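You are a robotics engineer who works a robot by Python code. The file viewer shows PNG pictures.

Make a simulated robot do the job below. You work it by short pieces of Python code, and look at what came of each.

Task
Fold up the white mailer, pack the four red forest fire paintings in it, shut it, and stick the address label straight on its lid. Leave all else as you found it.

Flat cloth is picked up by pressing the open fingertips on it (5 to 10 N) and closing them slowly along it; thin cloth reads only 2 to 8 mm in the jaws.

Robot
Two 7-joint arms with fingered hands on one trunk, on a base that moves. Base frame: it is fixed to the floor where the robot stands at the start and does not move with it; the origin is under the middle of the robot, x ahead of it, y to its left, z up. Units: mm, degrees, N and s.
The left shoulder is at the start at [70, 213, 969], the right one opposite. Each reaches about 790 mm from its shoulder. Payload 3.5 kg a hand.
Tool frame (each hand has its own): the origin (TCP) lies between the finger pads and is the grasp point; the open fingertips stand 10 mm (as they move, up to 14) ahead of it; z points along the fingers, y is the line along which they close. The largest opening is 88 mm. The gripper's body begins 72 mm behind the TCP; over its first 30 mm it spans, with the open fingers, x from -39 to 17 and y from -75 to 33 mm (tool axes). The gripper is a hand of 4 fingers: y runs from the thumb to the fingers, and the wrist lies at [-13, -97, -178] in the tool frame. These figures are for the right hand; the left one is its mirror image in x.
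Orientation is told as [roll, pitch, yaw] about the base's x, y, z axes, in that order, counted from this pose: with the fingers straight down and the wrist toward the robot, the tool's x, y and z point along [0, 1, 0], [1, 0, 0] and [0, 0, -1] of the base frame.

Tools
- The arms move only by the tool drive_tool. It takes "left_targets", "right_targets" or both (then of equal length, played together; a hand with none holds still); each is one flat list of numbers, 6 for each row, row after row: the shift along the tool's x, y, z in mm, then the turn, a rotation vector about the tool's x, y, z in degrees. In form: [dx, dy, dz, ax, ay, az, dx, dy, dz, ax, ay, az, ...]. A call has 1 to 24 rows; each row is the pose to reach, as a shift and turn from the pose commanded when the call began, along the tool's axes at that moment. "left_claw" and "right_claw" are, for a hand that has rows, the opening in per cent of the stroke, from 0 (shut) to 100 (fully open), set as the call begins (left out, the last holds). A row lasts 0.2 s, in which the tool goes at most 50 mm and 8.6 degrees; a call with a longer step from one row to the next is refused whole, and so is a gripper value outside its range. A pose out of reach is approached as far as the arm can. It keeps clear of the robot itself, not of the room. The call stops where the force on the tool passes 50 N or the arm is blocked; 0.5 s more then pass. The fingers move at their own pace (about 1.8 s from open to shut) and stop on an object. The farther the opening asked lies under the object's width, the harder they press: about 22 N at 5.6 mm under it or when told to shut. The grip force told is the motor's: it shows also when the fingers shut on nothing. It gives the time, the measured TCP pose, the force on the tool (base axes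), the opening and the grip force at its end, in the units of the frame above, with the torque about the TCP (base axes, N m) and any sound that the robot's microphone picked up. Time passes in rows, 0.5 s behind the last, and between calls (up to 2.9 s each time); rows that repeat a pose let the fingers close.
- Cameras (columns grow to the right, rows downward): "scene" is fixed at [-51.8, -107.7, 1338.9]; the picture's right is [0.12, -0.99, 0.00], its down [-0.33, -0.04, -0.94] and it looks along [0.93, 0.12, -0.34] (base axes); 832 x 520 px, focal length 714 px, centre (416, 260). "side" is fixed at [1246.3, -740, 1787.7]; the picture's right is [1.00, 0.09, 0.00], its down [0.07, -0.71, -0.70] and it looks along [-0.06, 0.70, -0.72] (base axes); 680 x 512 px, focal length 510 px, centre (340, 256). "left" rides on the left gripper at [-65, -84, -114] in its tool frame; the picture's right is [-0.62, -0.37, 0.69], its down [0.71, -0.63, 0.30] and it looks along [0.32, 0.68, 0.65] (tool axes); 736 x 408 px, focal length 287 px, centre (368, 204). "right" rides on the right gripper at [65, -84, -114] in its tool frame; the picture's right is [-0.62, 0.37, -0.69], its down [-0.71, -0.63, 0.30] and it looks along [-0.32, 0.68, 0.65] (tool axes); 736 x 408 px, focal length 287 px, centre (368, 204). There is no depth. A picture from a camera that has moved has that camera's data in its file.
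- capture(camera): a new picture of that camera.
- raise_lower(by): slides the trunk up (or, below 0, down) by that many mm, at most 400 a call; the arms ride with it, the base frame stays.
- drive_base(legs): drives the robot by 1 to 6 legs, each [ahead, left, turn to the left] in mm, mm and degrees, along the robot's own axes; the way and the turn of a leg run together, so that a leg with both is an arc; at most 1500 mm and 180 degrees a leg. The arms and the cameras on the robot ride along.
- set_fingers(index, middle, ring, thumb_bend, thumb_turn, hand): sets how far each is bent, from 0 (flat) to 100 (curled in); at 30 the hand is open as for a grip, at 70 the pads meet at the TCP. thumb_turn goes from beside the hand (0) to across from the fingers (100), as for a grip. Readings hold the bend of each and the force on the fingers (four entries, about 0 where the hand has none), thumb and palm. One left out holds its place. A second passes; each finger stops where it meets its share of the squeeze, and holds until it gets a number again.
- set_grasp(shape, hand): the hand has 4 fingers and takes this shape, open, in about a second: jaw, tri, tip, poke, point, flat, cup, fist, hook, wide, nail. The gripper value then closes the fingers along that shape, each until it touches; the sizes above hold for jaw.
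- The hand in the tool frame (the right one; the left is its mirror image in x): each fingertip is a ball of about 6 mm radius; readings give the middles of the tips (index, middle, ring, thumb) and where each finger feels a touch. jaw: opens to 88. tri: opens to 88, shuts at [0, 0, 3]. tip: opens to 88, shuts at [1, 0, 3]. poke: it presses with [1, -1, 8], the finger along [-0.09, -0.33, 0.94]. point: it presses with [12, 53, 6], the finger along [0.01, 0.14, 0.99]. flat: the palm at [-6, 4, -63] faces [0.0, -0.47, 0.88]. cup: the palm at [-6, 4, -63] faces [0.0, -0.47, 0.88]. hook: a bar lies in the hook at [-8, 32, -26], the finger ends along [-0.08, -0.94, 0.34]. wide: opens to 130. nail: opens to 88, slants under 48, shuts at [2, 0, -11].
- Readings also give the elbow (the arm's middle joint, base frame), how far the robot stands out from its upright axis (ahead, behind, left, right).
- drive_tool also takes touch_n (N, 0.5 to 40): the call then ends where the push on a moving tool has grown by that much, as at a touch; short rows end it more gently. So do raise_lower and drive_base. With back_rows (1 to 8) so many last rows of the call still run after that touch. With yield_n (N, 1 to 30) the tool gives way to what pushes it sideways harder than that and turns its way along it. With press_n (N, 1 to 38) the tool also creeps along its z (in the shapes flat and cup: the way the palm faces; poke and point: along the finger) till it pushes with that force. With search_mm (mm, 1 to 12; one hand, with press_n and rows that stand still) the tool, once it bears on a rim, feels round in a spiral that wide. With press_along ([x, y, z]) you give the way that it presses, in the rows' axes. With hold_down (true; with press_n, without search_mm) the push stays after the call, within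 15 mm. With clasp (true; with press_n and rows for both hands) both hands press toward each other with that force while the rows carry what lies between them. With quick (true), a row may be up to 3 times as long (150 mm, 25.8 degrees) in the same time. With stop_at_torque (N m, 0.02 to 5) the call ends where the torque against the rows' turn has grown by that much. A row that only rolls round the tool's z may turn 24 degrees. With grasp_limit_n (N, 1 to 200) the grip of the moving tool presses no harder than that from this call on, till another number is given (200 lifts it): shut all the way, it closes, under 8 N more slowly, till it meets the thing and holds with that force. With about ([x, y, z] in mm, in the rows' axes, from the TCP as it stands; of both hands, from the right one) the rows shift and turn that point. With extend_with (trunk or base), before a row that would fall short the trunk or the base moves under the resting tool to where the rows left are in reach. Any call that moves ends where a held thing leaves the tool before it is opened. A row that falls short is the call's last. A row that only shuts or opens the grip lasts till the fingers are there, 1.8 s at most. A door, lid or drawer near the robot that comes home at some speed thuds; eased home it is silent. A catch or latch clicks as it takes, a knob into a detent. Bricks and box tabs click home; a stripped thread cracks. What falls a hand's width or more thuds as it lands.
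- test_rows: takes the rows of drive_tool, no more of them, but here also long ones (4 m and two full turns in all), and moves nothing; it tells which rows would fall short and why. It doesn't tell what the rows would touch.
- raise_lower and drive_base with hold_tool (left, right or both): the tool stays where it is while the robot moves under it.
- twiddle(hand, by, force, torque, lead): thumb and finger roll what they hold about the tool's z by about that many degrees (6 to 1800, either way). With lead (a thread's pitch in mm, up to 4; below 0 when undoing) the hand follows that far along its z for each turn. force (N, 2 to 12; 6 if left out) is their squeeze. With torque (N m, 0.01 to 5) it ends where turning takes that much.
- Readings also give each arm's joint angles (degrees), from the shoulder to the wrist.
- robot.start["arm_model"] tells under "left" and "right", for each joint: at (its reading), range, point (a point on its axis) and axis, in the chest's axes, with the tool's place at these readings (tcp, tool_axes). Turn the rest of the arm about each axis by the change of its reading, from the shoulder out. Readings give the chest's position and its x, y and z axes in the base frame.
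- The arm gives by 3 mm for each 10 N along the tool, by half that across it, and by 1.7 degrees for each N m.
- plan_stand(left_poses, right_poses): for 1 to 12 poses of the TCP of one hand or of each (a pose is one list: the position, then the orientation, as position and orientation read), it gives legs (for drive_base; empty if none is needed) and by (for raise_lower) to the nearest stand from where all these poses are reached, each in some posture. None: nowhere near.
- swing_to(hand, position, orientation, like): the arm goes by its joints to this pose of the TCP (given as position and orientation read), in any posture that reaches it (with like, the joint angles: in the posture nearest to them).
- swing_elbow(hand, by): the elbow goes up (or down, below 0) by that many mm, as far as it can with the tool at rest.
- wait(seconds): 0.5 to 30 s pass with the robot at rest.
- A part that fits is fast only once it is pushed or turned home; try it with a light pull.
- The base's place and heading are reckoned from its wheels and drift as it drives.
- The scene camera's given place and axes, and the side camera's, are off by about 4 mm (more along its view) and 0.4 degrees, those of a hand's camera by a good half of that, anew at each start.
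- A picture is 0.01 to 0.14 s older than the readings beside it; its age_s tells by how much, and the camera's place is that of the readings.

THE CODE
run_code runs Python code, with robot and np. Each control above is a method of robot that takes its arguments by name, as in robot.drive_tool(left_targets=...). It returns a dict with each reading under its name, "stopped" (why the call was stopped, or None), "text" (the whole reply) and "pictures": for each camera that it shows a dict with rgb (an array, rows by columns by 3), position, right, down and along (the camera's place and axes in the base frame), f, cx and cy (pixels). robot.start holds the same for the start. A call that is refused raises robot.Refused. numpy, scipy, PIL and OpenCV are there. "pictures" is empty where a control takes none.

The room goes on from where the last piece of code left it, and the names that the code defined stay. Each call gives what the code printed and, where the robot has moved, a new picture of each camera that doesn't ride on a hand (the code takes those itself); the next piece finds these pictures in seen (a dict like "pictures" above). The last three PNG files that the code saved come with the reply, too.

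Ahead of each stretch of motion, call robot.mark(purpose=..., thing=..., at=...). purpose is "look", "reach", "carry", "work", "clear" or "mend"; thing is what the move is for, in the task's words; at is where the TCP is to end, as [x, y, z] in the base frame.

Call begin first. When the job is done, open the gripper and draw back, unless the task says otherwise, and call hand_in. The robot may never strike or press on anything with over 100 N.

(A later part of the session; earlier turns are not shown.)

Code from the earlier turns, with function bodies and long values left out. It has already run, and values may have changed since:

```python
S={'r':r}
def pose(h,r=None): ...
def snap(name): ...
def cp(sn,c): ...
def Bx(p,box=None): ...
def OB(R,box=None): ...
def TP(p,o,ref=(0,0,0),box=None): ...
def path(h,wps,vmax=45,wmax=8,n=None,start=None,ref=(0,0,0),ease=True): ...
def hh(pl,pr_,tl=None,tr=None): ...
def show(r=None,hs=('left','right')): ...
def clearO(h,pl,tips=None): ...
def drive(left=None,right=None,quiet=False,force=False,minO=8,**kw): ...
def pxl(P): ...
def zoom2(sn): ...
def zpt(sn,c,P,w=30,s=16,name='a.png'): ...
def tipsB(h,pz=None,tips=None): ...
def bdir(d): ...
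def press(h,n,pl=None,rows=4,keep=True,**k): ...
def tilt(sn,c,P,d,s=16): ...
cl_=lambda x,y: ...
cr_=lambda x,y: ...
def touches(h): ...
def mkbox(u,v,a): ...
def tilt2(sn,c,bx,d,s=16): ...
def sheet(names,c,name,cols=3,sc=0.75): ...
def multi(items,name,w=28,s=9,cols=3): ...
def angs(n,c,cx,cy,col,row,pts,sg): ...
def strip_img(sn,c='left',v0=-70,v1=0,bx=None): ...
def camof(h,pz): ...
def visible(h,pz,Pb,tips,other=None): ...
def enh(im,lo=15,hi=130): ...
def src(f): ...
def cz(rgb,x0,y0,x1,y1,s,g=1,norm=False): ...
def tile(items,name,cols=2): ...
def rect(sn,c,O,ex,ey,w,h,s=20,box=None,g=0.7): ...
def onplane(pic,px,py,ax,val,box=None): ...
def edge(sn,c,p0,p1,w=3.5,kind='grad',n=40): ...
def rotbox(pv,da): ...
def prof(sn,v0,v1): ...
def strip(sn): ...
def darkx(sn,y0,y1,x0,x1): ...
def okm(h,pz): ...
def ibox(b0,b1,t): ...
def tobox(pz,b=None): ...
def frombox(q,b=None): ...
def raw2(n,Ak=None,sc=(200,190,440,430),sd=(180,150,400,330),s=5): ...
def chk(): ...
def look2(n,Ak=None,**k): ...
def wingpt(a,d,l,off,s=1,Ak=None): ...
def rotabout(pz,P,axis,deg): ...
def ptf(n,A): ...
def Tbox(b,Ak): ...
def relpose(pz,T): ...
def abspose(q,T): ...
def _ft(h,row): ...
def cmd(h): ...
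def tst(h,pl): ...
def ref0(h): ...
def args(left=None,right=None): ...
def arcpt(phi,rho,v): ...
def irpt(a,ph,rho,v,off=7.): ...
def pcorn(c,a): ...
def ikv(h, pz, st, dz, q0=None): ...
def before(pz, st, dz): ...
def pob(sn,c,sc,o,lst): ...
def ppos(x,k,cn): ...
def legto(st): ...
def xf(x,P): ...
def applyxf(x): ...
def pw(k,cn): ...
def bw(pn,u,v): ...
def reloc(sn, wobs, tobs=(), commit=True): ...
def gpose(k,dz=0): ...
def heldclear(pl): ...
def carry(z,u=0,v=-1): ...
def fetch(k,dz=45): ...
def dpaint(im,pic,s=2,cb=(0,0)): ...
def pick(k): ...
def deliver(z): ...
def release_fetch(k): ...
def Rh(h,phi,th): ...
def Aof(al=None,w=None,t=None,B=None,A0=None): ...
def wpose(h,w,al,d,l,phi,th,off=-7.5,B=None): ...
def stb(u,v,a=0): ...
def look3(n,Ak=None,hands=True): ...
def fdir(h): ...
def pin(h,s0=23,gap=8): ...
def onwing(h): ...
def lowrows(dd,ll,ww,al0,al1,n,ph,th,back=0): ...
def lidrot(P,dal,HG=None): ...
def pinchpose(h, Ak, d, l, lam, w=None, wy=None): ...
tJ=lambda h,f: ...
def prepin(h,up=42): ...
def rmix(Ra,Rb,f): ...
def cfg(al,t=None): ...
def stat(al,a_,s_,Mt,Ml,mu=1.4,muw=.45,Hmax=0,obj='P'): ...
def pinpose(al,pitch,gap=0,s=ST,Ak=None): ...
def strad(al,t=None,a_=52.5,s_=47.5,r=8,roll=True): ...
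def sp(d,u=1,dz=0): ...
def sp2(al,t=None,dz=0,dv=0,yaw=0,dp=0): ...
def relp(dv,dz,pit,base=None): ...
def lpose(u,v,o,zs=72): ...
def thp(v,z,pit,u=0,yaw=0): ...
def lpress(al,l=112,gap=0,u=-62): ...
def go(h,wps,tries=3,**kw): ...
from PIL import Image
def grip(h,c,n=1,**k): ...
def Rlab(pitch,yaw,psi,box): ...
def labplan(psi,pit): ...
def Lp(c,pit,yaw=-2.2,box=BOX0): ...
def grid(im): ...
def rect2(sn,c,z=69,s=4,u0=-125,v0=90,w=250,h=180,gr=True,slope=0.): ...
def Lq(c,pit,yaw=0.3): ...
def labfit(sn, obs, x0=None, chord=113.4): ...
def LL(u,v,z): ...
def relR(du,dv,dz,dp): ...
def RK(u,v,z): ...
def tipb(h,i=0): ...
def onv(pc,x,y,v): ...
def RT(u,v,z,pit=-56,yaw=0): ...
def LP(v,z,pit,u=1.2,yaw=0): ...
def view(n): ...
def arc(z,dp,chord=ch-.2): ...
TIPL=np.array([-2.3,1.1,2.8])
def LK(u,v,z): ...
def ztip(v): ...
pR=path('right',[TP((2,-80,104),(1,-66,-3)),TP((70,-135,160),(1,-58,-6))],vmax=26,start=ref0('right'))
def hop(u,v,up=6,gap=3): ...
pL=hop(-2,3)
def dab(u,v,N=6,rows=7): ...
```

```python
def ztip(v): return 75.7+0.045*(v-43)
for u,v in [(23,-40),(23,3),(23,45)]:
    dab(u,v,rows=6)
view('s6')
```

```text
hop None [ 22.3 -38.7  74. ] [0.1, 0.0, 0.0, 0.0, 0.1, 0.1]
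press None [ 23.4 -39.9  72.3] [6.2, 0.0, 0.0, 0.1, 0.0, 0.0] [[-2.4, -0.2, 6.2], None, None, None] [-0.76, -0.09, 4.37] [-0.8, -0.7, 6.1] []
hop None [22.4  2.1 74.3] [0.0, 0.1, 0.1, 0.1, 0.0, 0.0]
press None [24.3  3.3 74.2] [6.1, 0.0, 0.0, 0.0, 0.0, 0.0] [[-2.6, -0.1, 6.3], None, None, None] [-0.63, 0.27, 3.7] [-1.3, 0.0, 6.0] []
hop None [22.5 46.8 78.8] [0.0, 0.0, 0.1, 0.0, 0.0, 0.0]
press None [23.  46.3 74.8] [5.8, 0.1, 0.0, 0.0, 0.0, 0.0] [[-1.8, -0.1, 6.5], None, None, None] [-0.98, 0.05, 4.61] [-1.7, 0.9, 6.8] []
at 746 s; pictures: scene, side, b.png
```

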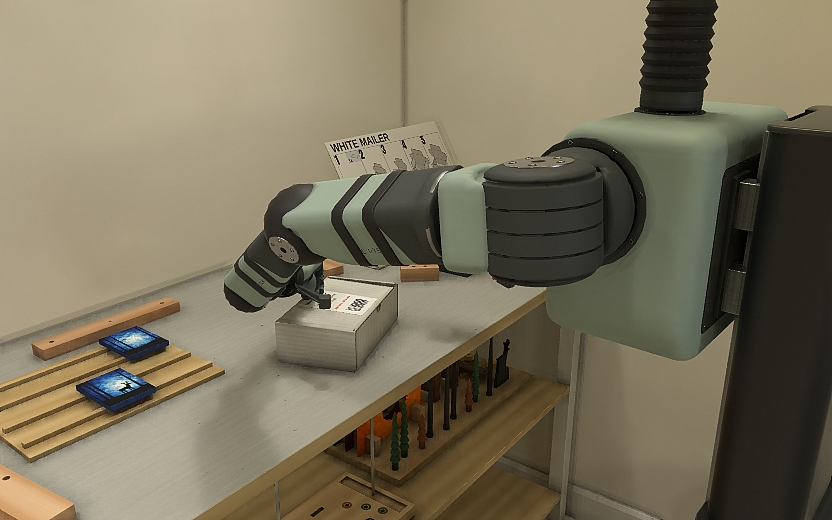

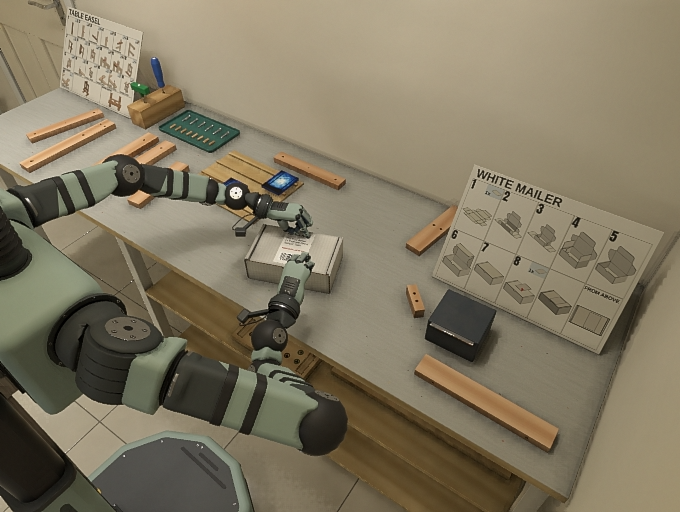

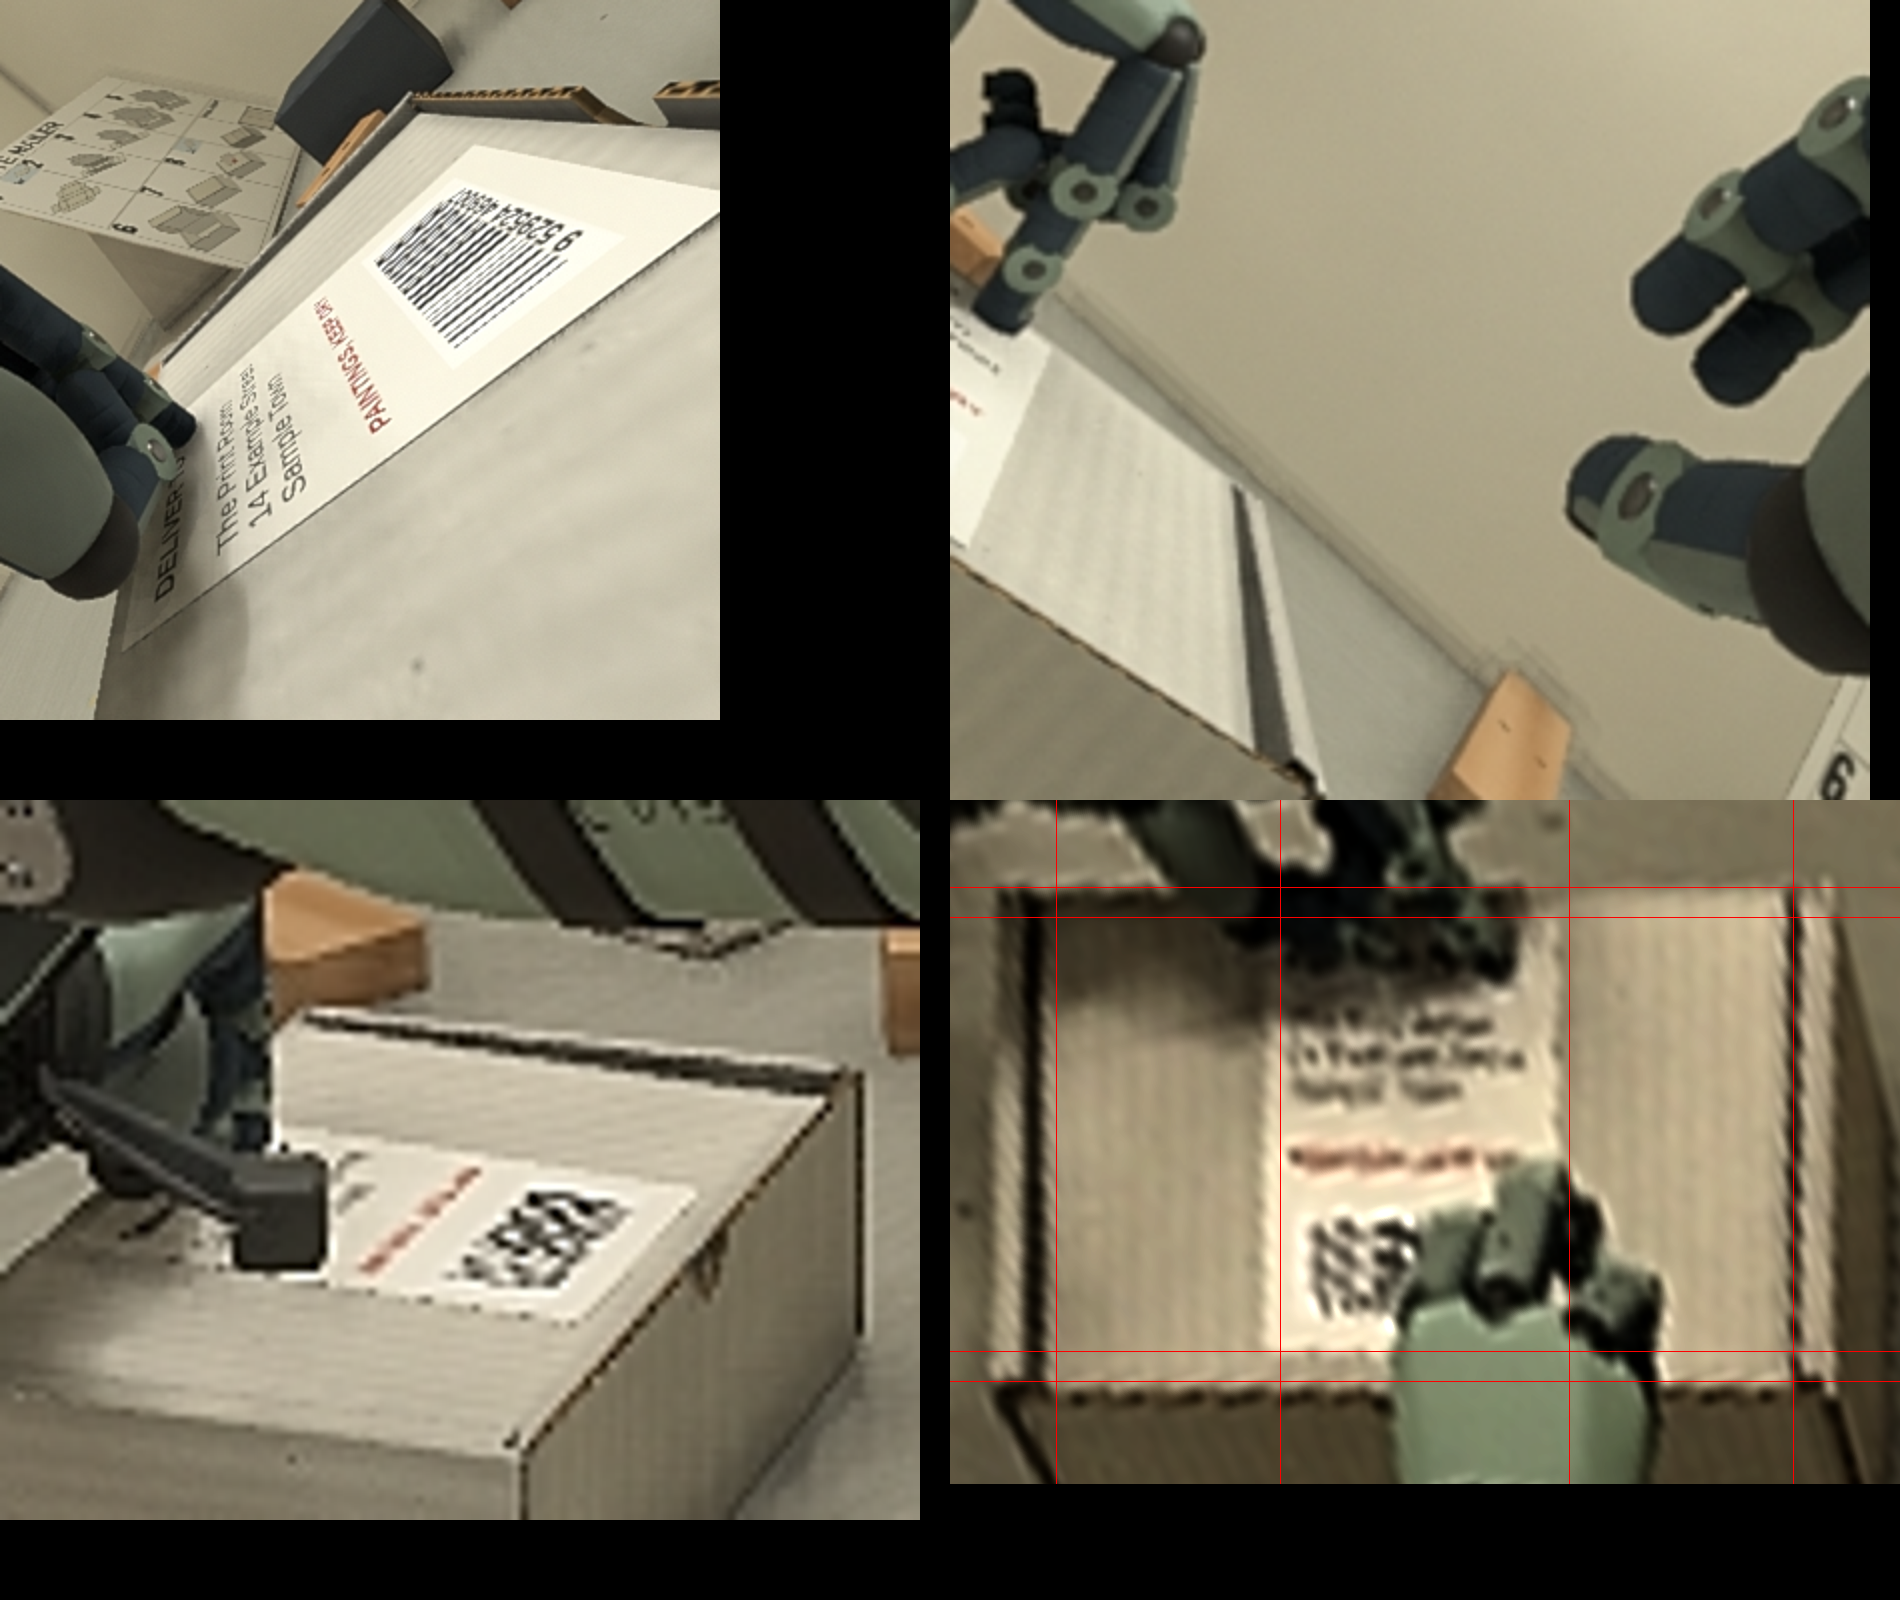

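```python
for u,v in [(-26,45),(-26,3),(-26,-40)]:
    dab(u,v,rows=6)
view('s7');show()
```

```text
hop None [-27.   44.8  77.8] [0.1, 0.1, 0.0, 0.0, 0.1, 0.0]
press None [-25.1  45.9  75.7] [5.7, 0.1, 0.0, 0.0, 0.1, 0.1] [[-2.3, -0.2, 6.2], None, None, None] [-0.61, 0.5, 3.54] [-1.0, 0.1, 5.7] []
hop None [-26.4   4.6  75.7] [0.1, 0.0, 0.0, 0.0, 0.0, 0.0]
press None [-24.4   2.7  73.7] [6.2, 0.0, 0.0, 0.0, 0.0, 0.0] [[-2.2, 0.2, 5.1], None, None, None] [-0.71, -0.13, 3.91] [-0.5, -1.0, 6.8] []
hop None [-26.4 -39.4  72.8] [0.6, 0.1, 0.0, 0.1, 0.0, 0.0]
press None [-25.  -41.3  71.3] [6.3, 0.0, 0.0, 0.1, 0.1, 0.1] [[-1.7, -0.3, 6.9], None, None, None] [-0.67, 0.07, 3.86] [-1.9, -1.0, 6.2] []
t 753.2 stopped None {}
left tcp [-27.4 -38.5  73.4] ori [ -0.1 -35.4 -87.9] F [-1.7 -1.4  6.2] w 0.0 ff [6.3, 0.0, 0.0, 0.1, 0.1, 0.1] 
   idx [-25.  -41.3  71.3] th [-48.3 -44.   99.6] q [ 98  10  19  83 -49   8 -72]
right tcp [  70.5 -135.8  160.2] ori [  1.  -58.4  -5.9] F [-0.4 -0.3  0.3] w 15.4 ff [0.0, 0.0, 0.0, 0.0, 0.0, 0.0] 
   idx [  64.5 -125.8  170. ] th [  69.8 -141.3  147.2] q [  57   61   68  124  -65   21 -136]
{'left_mean force': [-0.67, 0.07, 3.86], 'left_still pressing with': 6, 'left_touch': [[-1.7, -0.3, 6.9], None, None, None], 'right_mean force': [0.05, -0.06, -0.16], "left joints allow a turn about the tool's z of": [170.0, -180.0], 'stops so far': 1}
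at 753 s; pictures: scene, side, b.png
```

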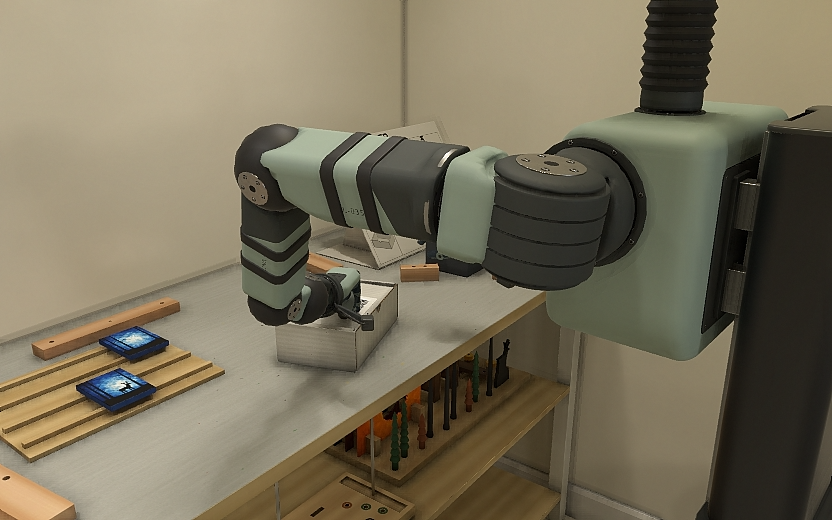

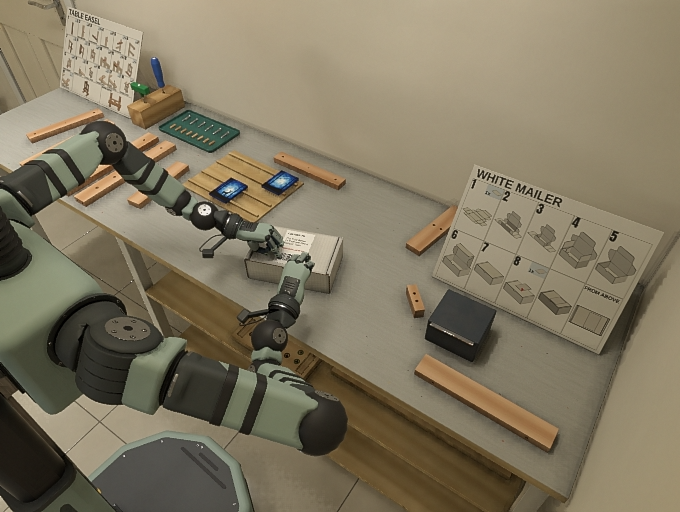

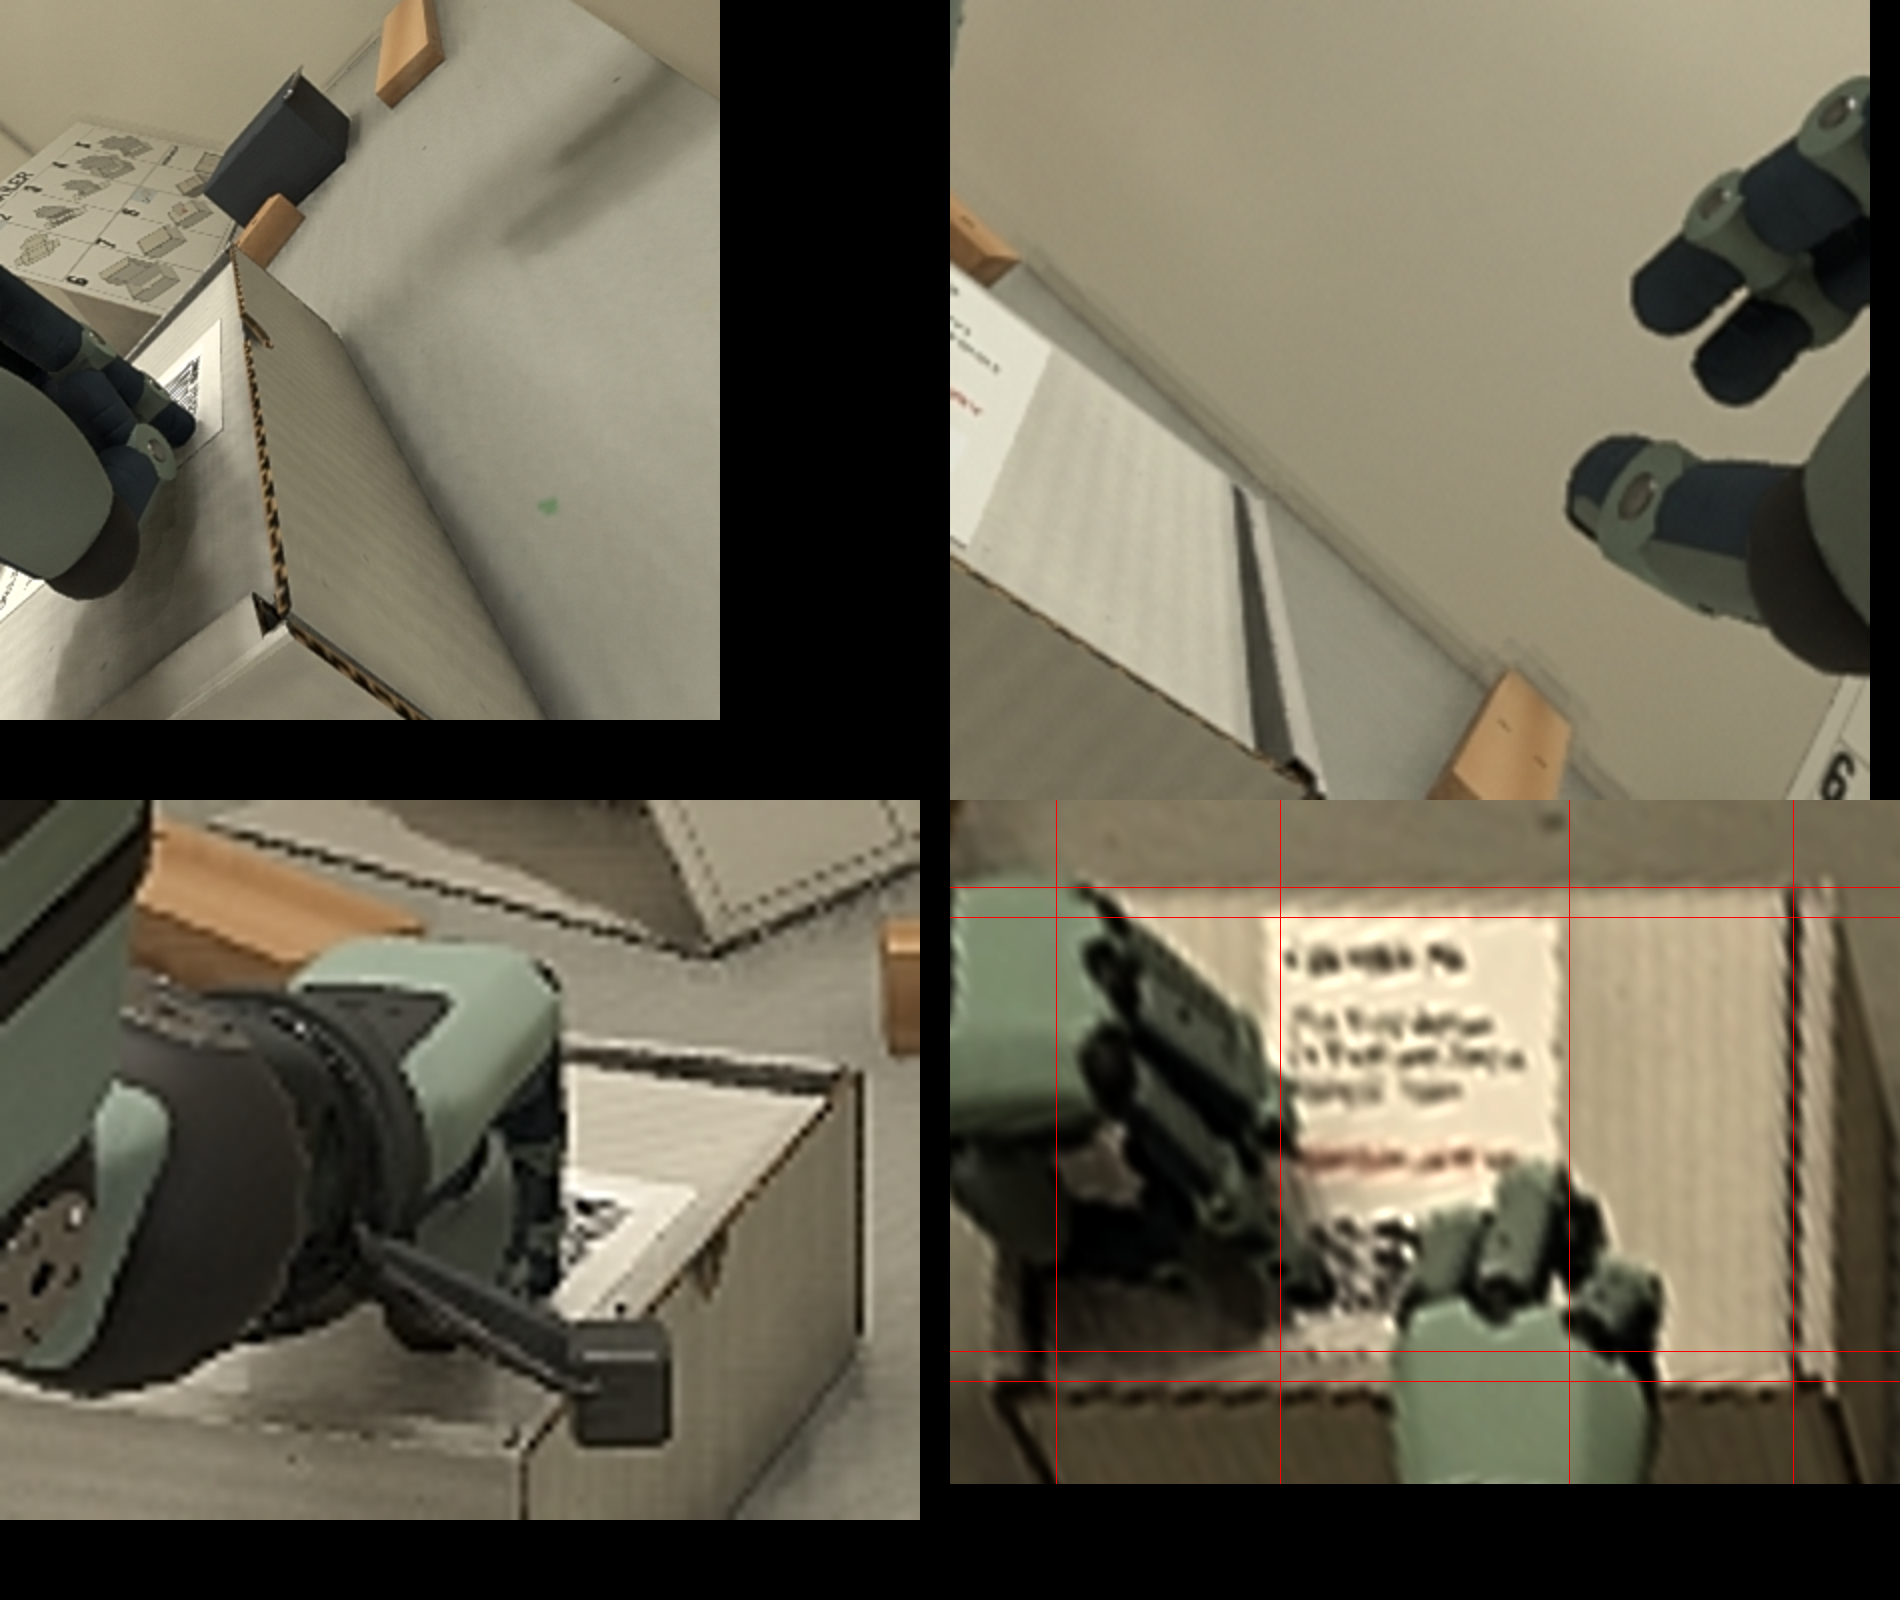

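```python
pL=path('left',[LK(-27,-41,92),LK(-70,-50,145),LK(-135,-65,195)],vmax=32,start=ref0('left'))
pR=path('right',[TP((185,-140,215),(1,-56,-6))],n=len(pL),start=ref0('right'))
print(len(pL),robot.test_rows(**args(pL,pR))['text'][:700])
print(min(clearO('left',pL)),min(clearO('right',pR)),min(hh(pL,pR)))
print([Bx(p).round() for p,R in pL])
```

```text
7 every row is in reach
left fingertips at the last pose, as now bent (base frame): [[923.0, 107.0, 995.0], [897.0, 122.0, 1027.0], [893.0, 136.0, 1032.0], [899.0, 108.0, 1024.0]]
right fingertips at the last pose, as now bent (base frame): [[1216.0, -20.0, 1023.0], [1230.0, -23.0, 1023.0], [1228.0, -78.0, 1035.0], [1218.0, -37.0, 1002.0]]
(164, 'ring0', 'rack') (196, 'th', 'disp') (131, 'idx', 'idxT')
[array([-29., -39.,  86.]), array([-37., -40., 112.]), array([-58., -45., 133.]), array([-80., -49., 153.]), array([-101.,  -54.,  172.]), array([-124.,  -60.,  188.]), array([-138.,  -63.,  197.])]
at 753 s; pictures: scene, side
```

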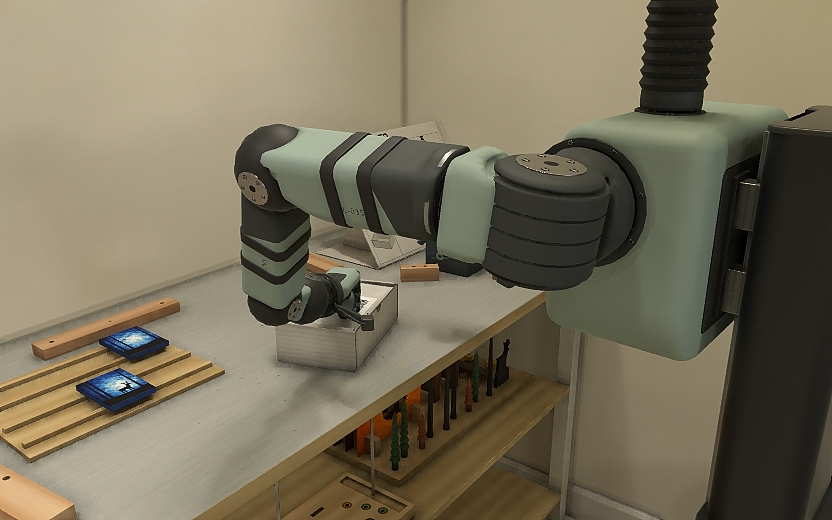

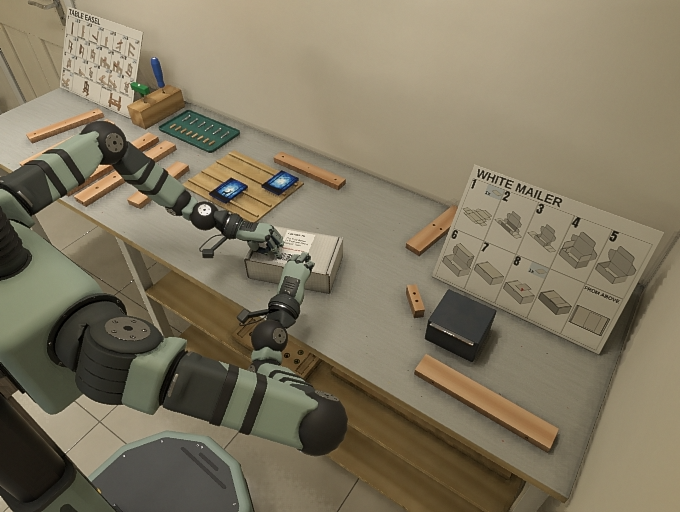

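```python
robot.mark(purpose='clear',thing='white mailer',at=[float(x) for x in pL[-1][0]])
drive(left=pL,right=pR,right_claw=100)
S['r']=robot.set_grasp(shape='jaw',hand='left');show()
snap('s8')
tile([Image.fromarray(cp('s8','left')['rgb']).resize((960,532)),Image.fromarray(cp('s8','right')['rgb']).resize((960,532)),cz(cp('s8','scene')['rgb'],265,260,410,380,6),rect2('s8','side',71.5,s=3.8,slope=.03)],'b.png')
```

```text
t 755.7 stopped None {}
left tcp [-136.3  -62.5  196.6] ori [ -0.2 -34.9 -87.9] F [-0.4  0.6  0. ] w 0.0 ff [0.0, 0.0, 0.0, 0.0, 0.0, 0.0] 
   idx [-136.4  -64.   194.4] th [-158.6  -67.7  223.8] q [128  25   5 116 -52   3 -79]
right tcp [ 185.3 -139.4  214. ] ori [  1.  -56.   -5.9] F [ 0.1 -0.1  0.7] w 83.3 ff [0.0, 0.0, 0.1, 0.0, 0.0, 0.1] 
   idx [ 180.5 -109.6  253.5] th [ 182.2 -166.8  171.3] q [  75   80   70  119  -38   14 -109]
{"left joints allow a turn about the tool's z of": [140.0, -50.0], "right joints allow a turn about the tool's z of": [70.0, -90.0], 'stops so far': 1}
t 756.6 stopped None {}
left tcp [-136.3  -62.5  196.5] ori [ -0.2 -34.9 -87.9] F [ 0.5 -0.9 -0.3] w 79.9 ff [0.1, 0.1, 0.0, 0.1, 0.0, 0.0] 
   idx [-97.6 -66.  219.1] th [-173.   -63.9  168.2] q [128  25   5 116 -52   3 -79]
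right tcp [ 185.4 -139.5  214. ] ori [  1.  -56.   -5.9] F [ 0.7 -0.4  0.5] w 83.3 ff [0.0, 0.1, 0.1, 0.0, 0.0, 0.1] 
   idx [ 180.6 -109.6  253.5] th [ 182.4 -166.9  171.3] q [  75   80   70  119  -38   14 -109]
{'stops so far': 1}
at 757 s; pictures: scene, side, b.png
```

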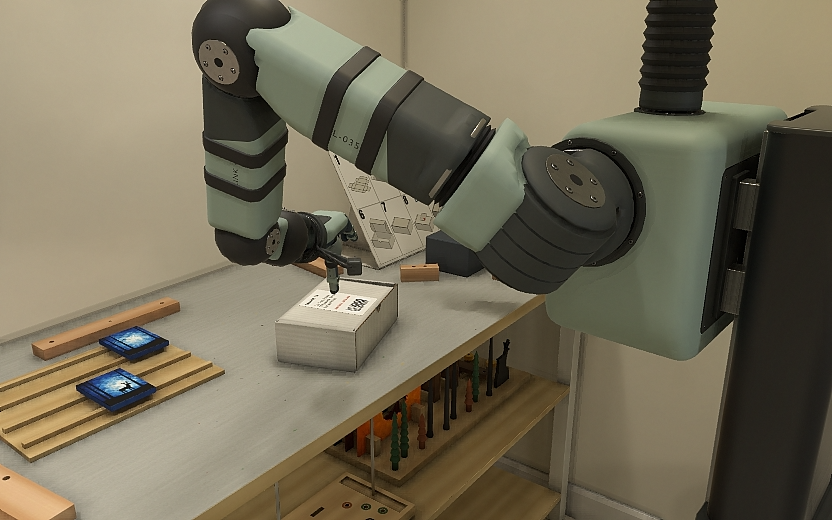

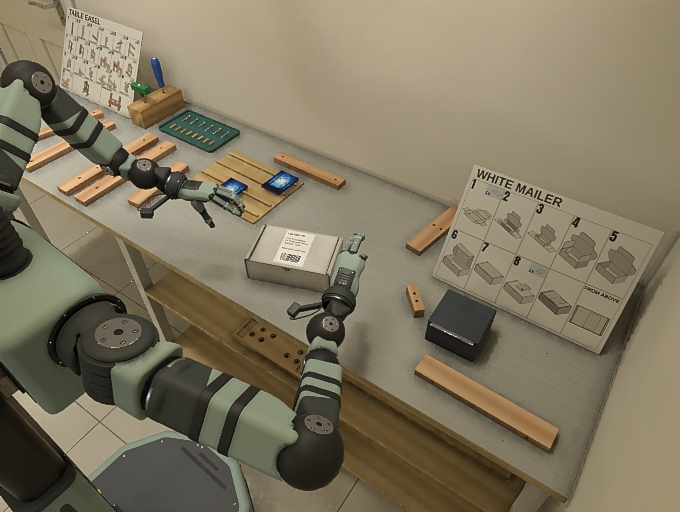

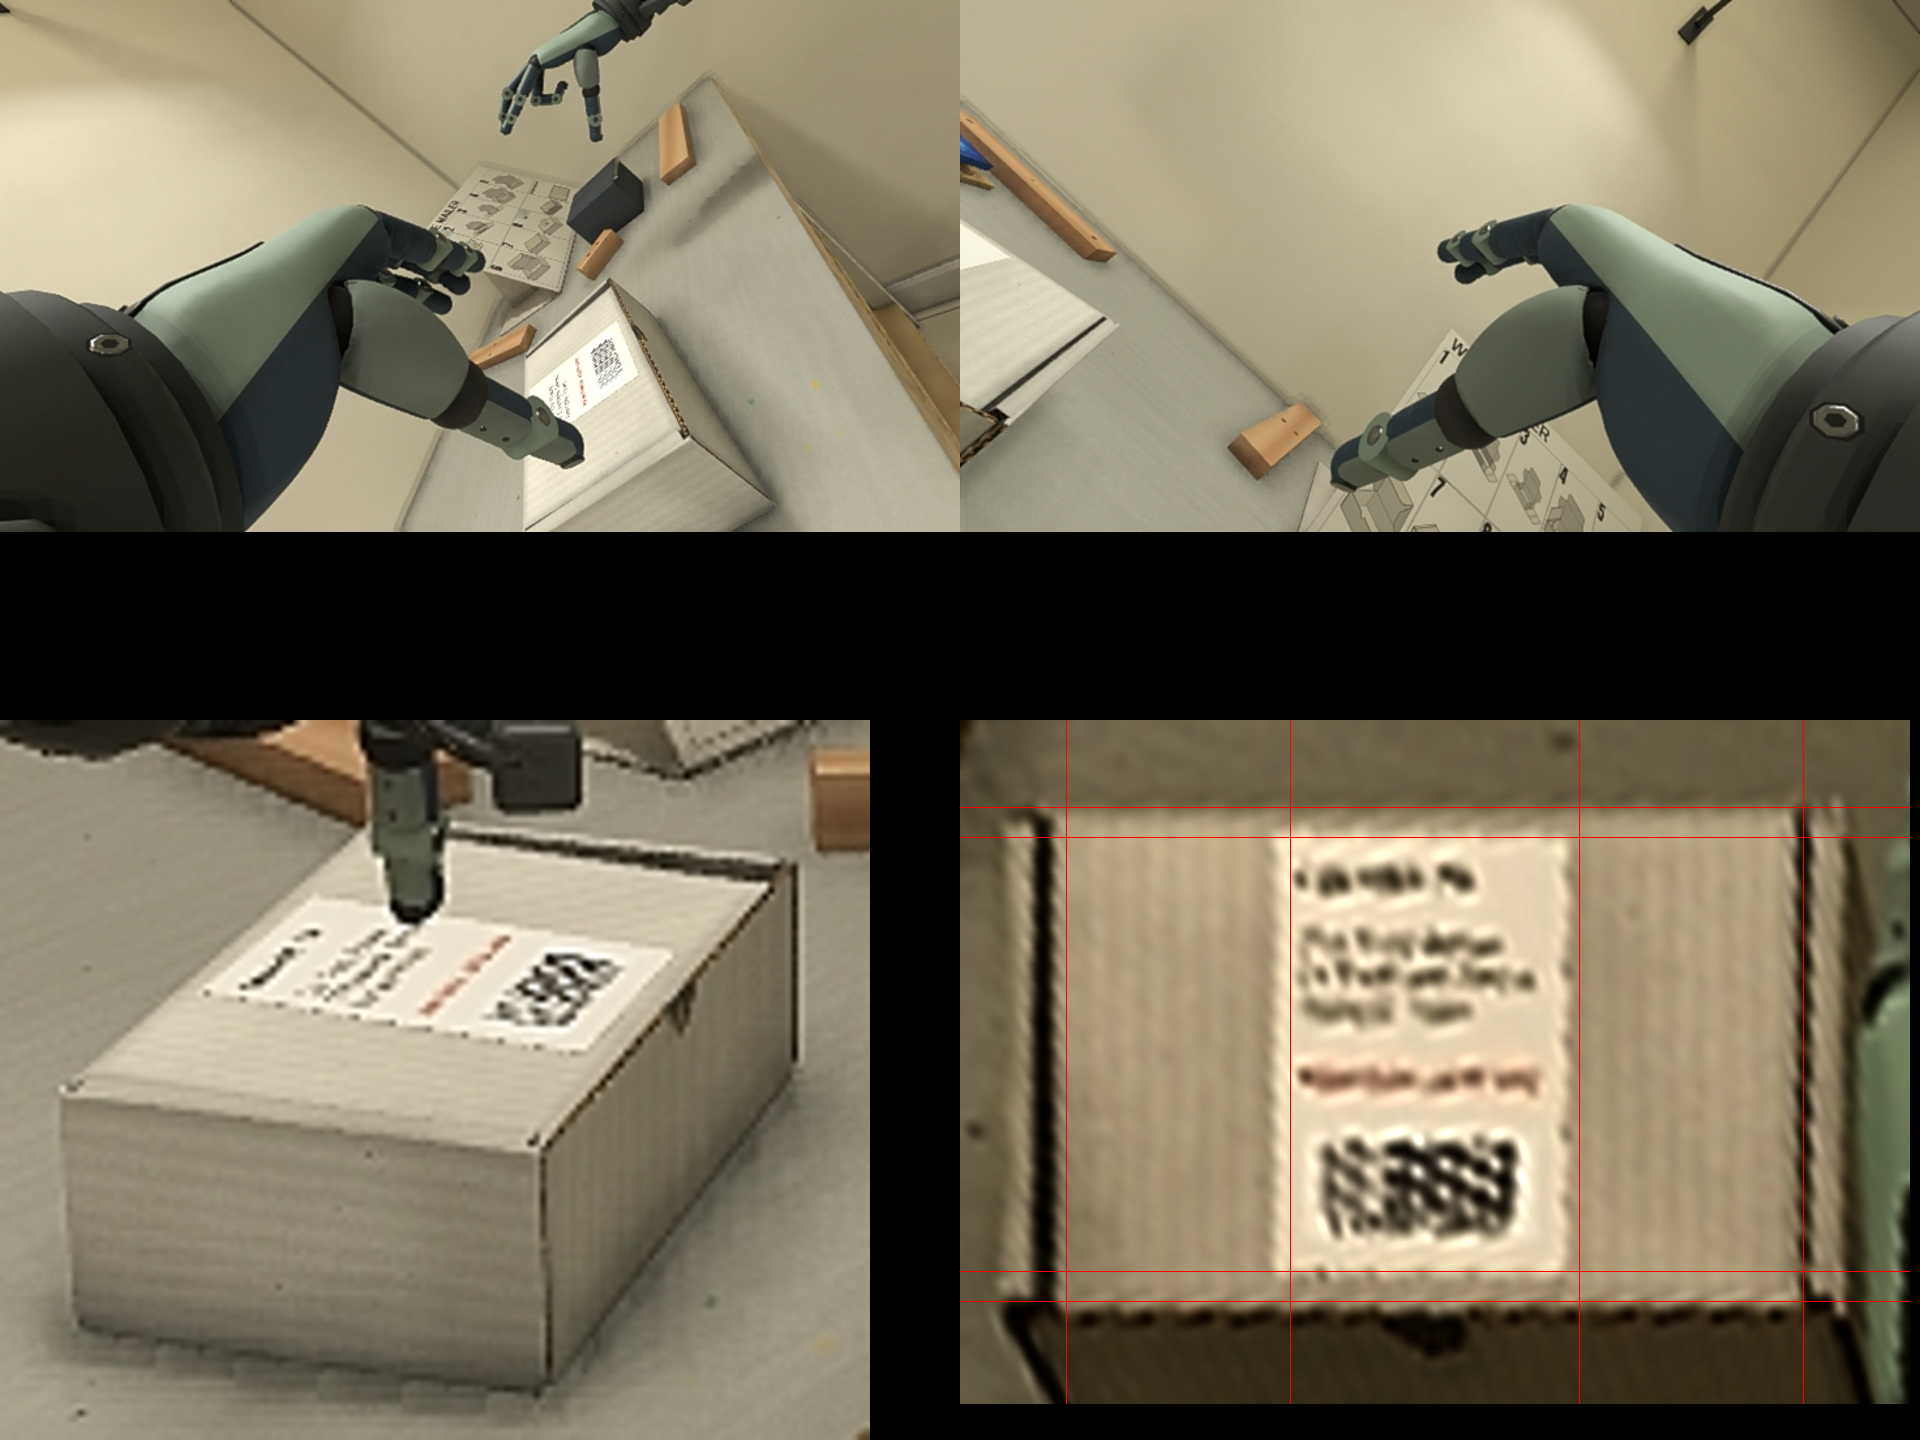

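```python
st=robot.start['pictures'];print(st.keys())
a=st['side']['rgb'];b=cp('s8','side')['rgb']
im=Image.new('RGB',(1360,2048//2*2-24))
im=Image.new('RGB',(1360,1900))
im.paste(Image.fromarray(a).resize((1360,1024)).crop((0,0,1360,950)),(0,0));im.paste(Image.fromarray(b).resize((1360,1024)).crop((0,0,1360,950)),(0,950));im.save('a.png')
cz(b,425,160,670,360,7).save('c.png')
d=np.abs(a.astype(int)*(b.mean()/a.mean())-b.astype(int)).max(2);Image.fromarray(np.clip(d*3,0,255).astype(np.uint8)).resize((1360,1024)).save('b.png')
```

```text
dict_keys(['scene', 'right', 'left', 'side'])
at 757 s; pictures: a.png, c.png, b.png
```

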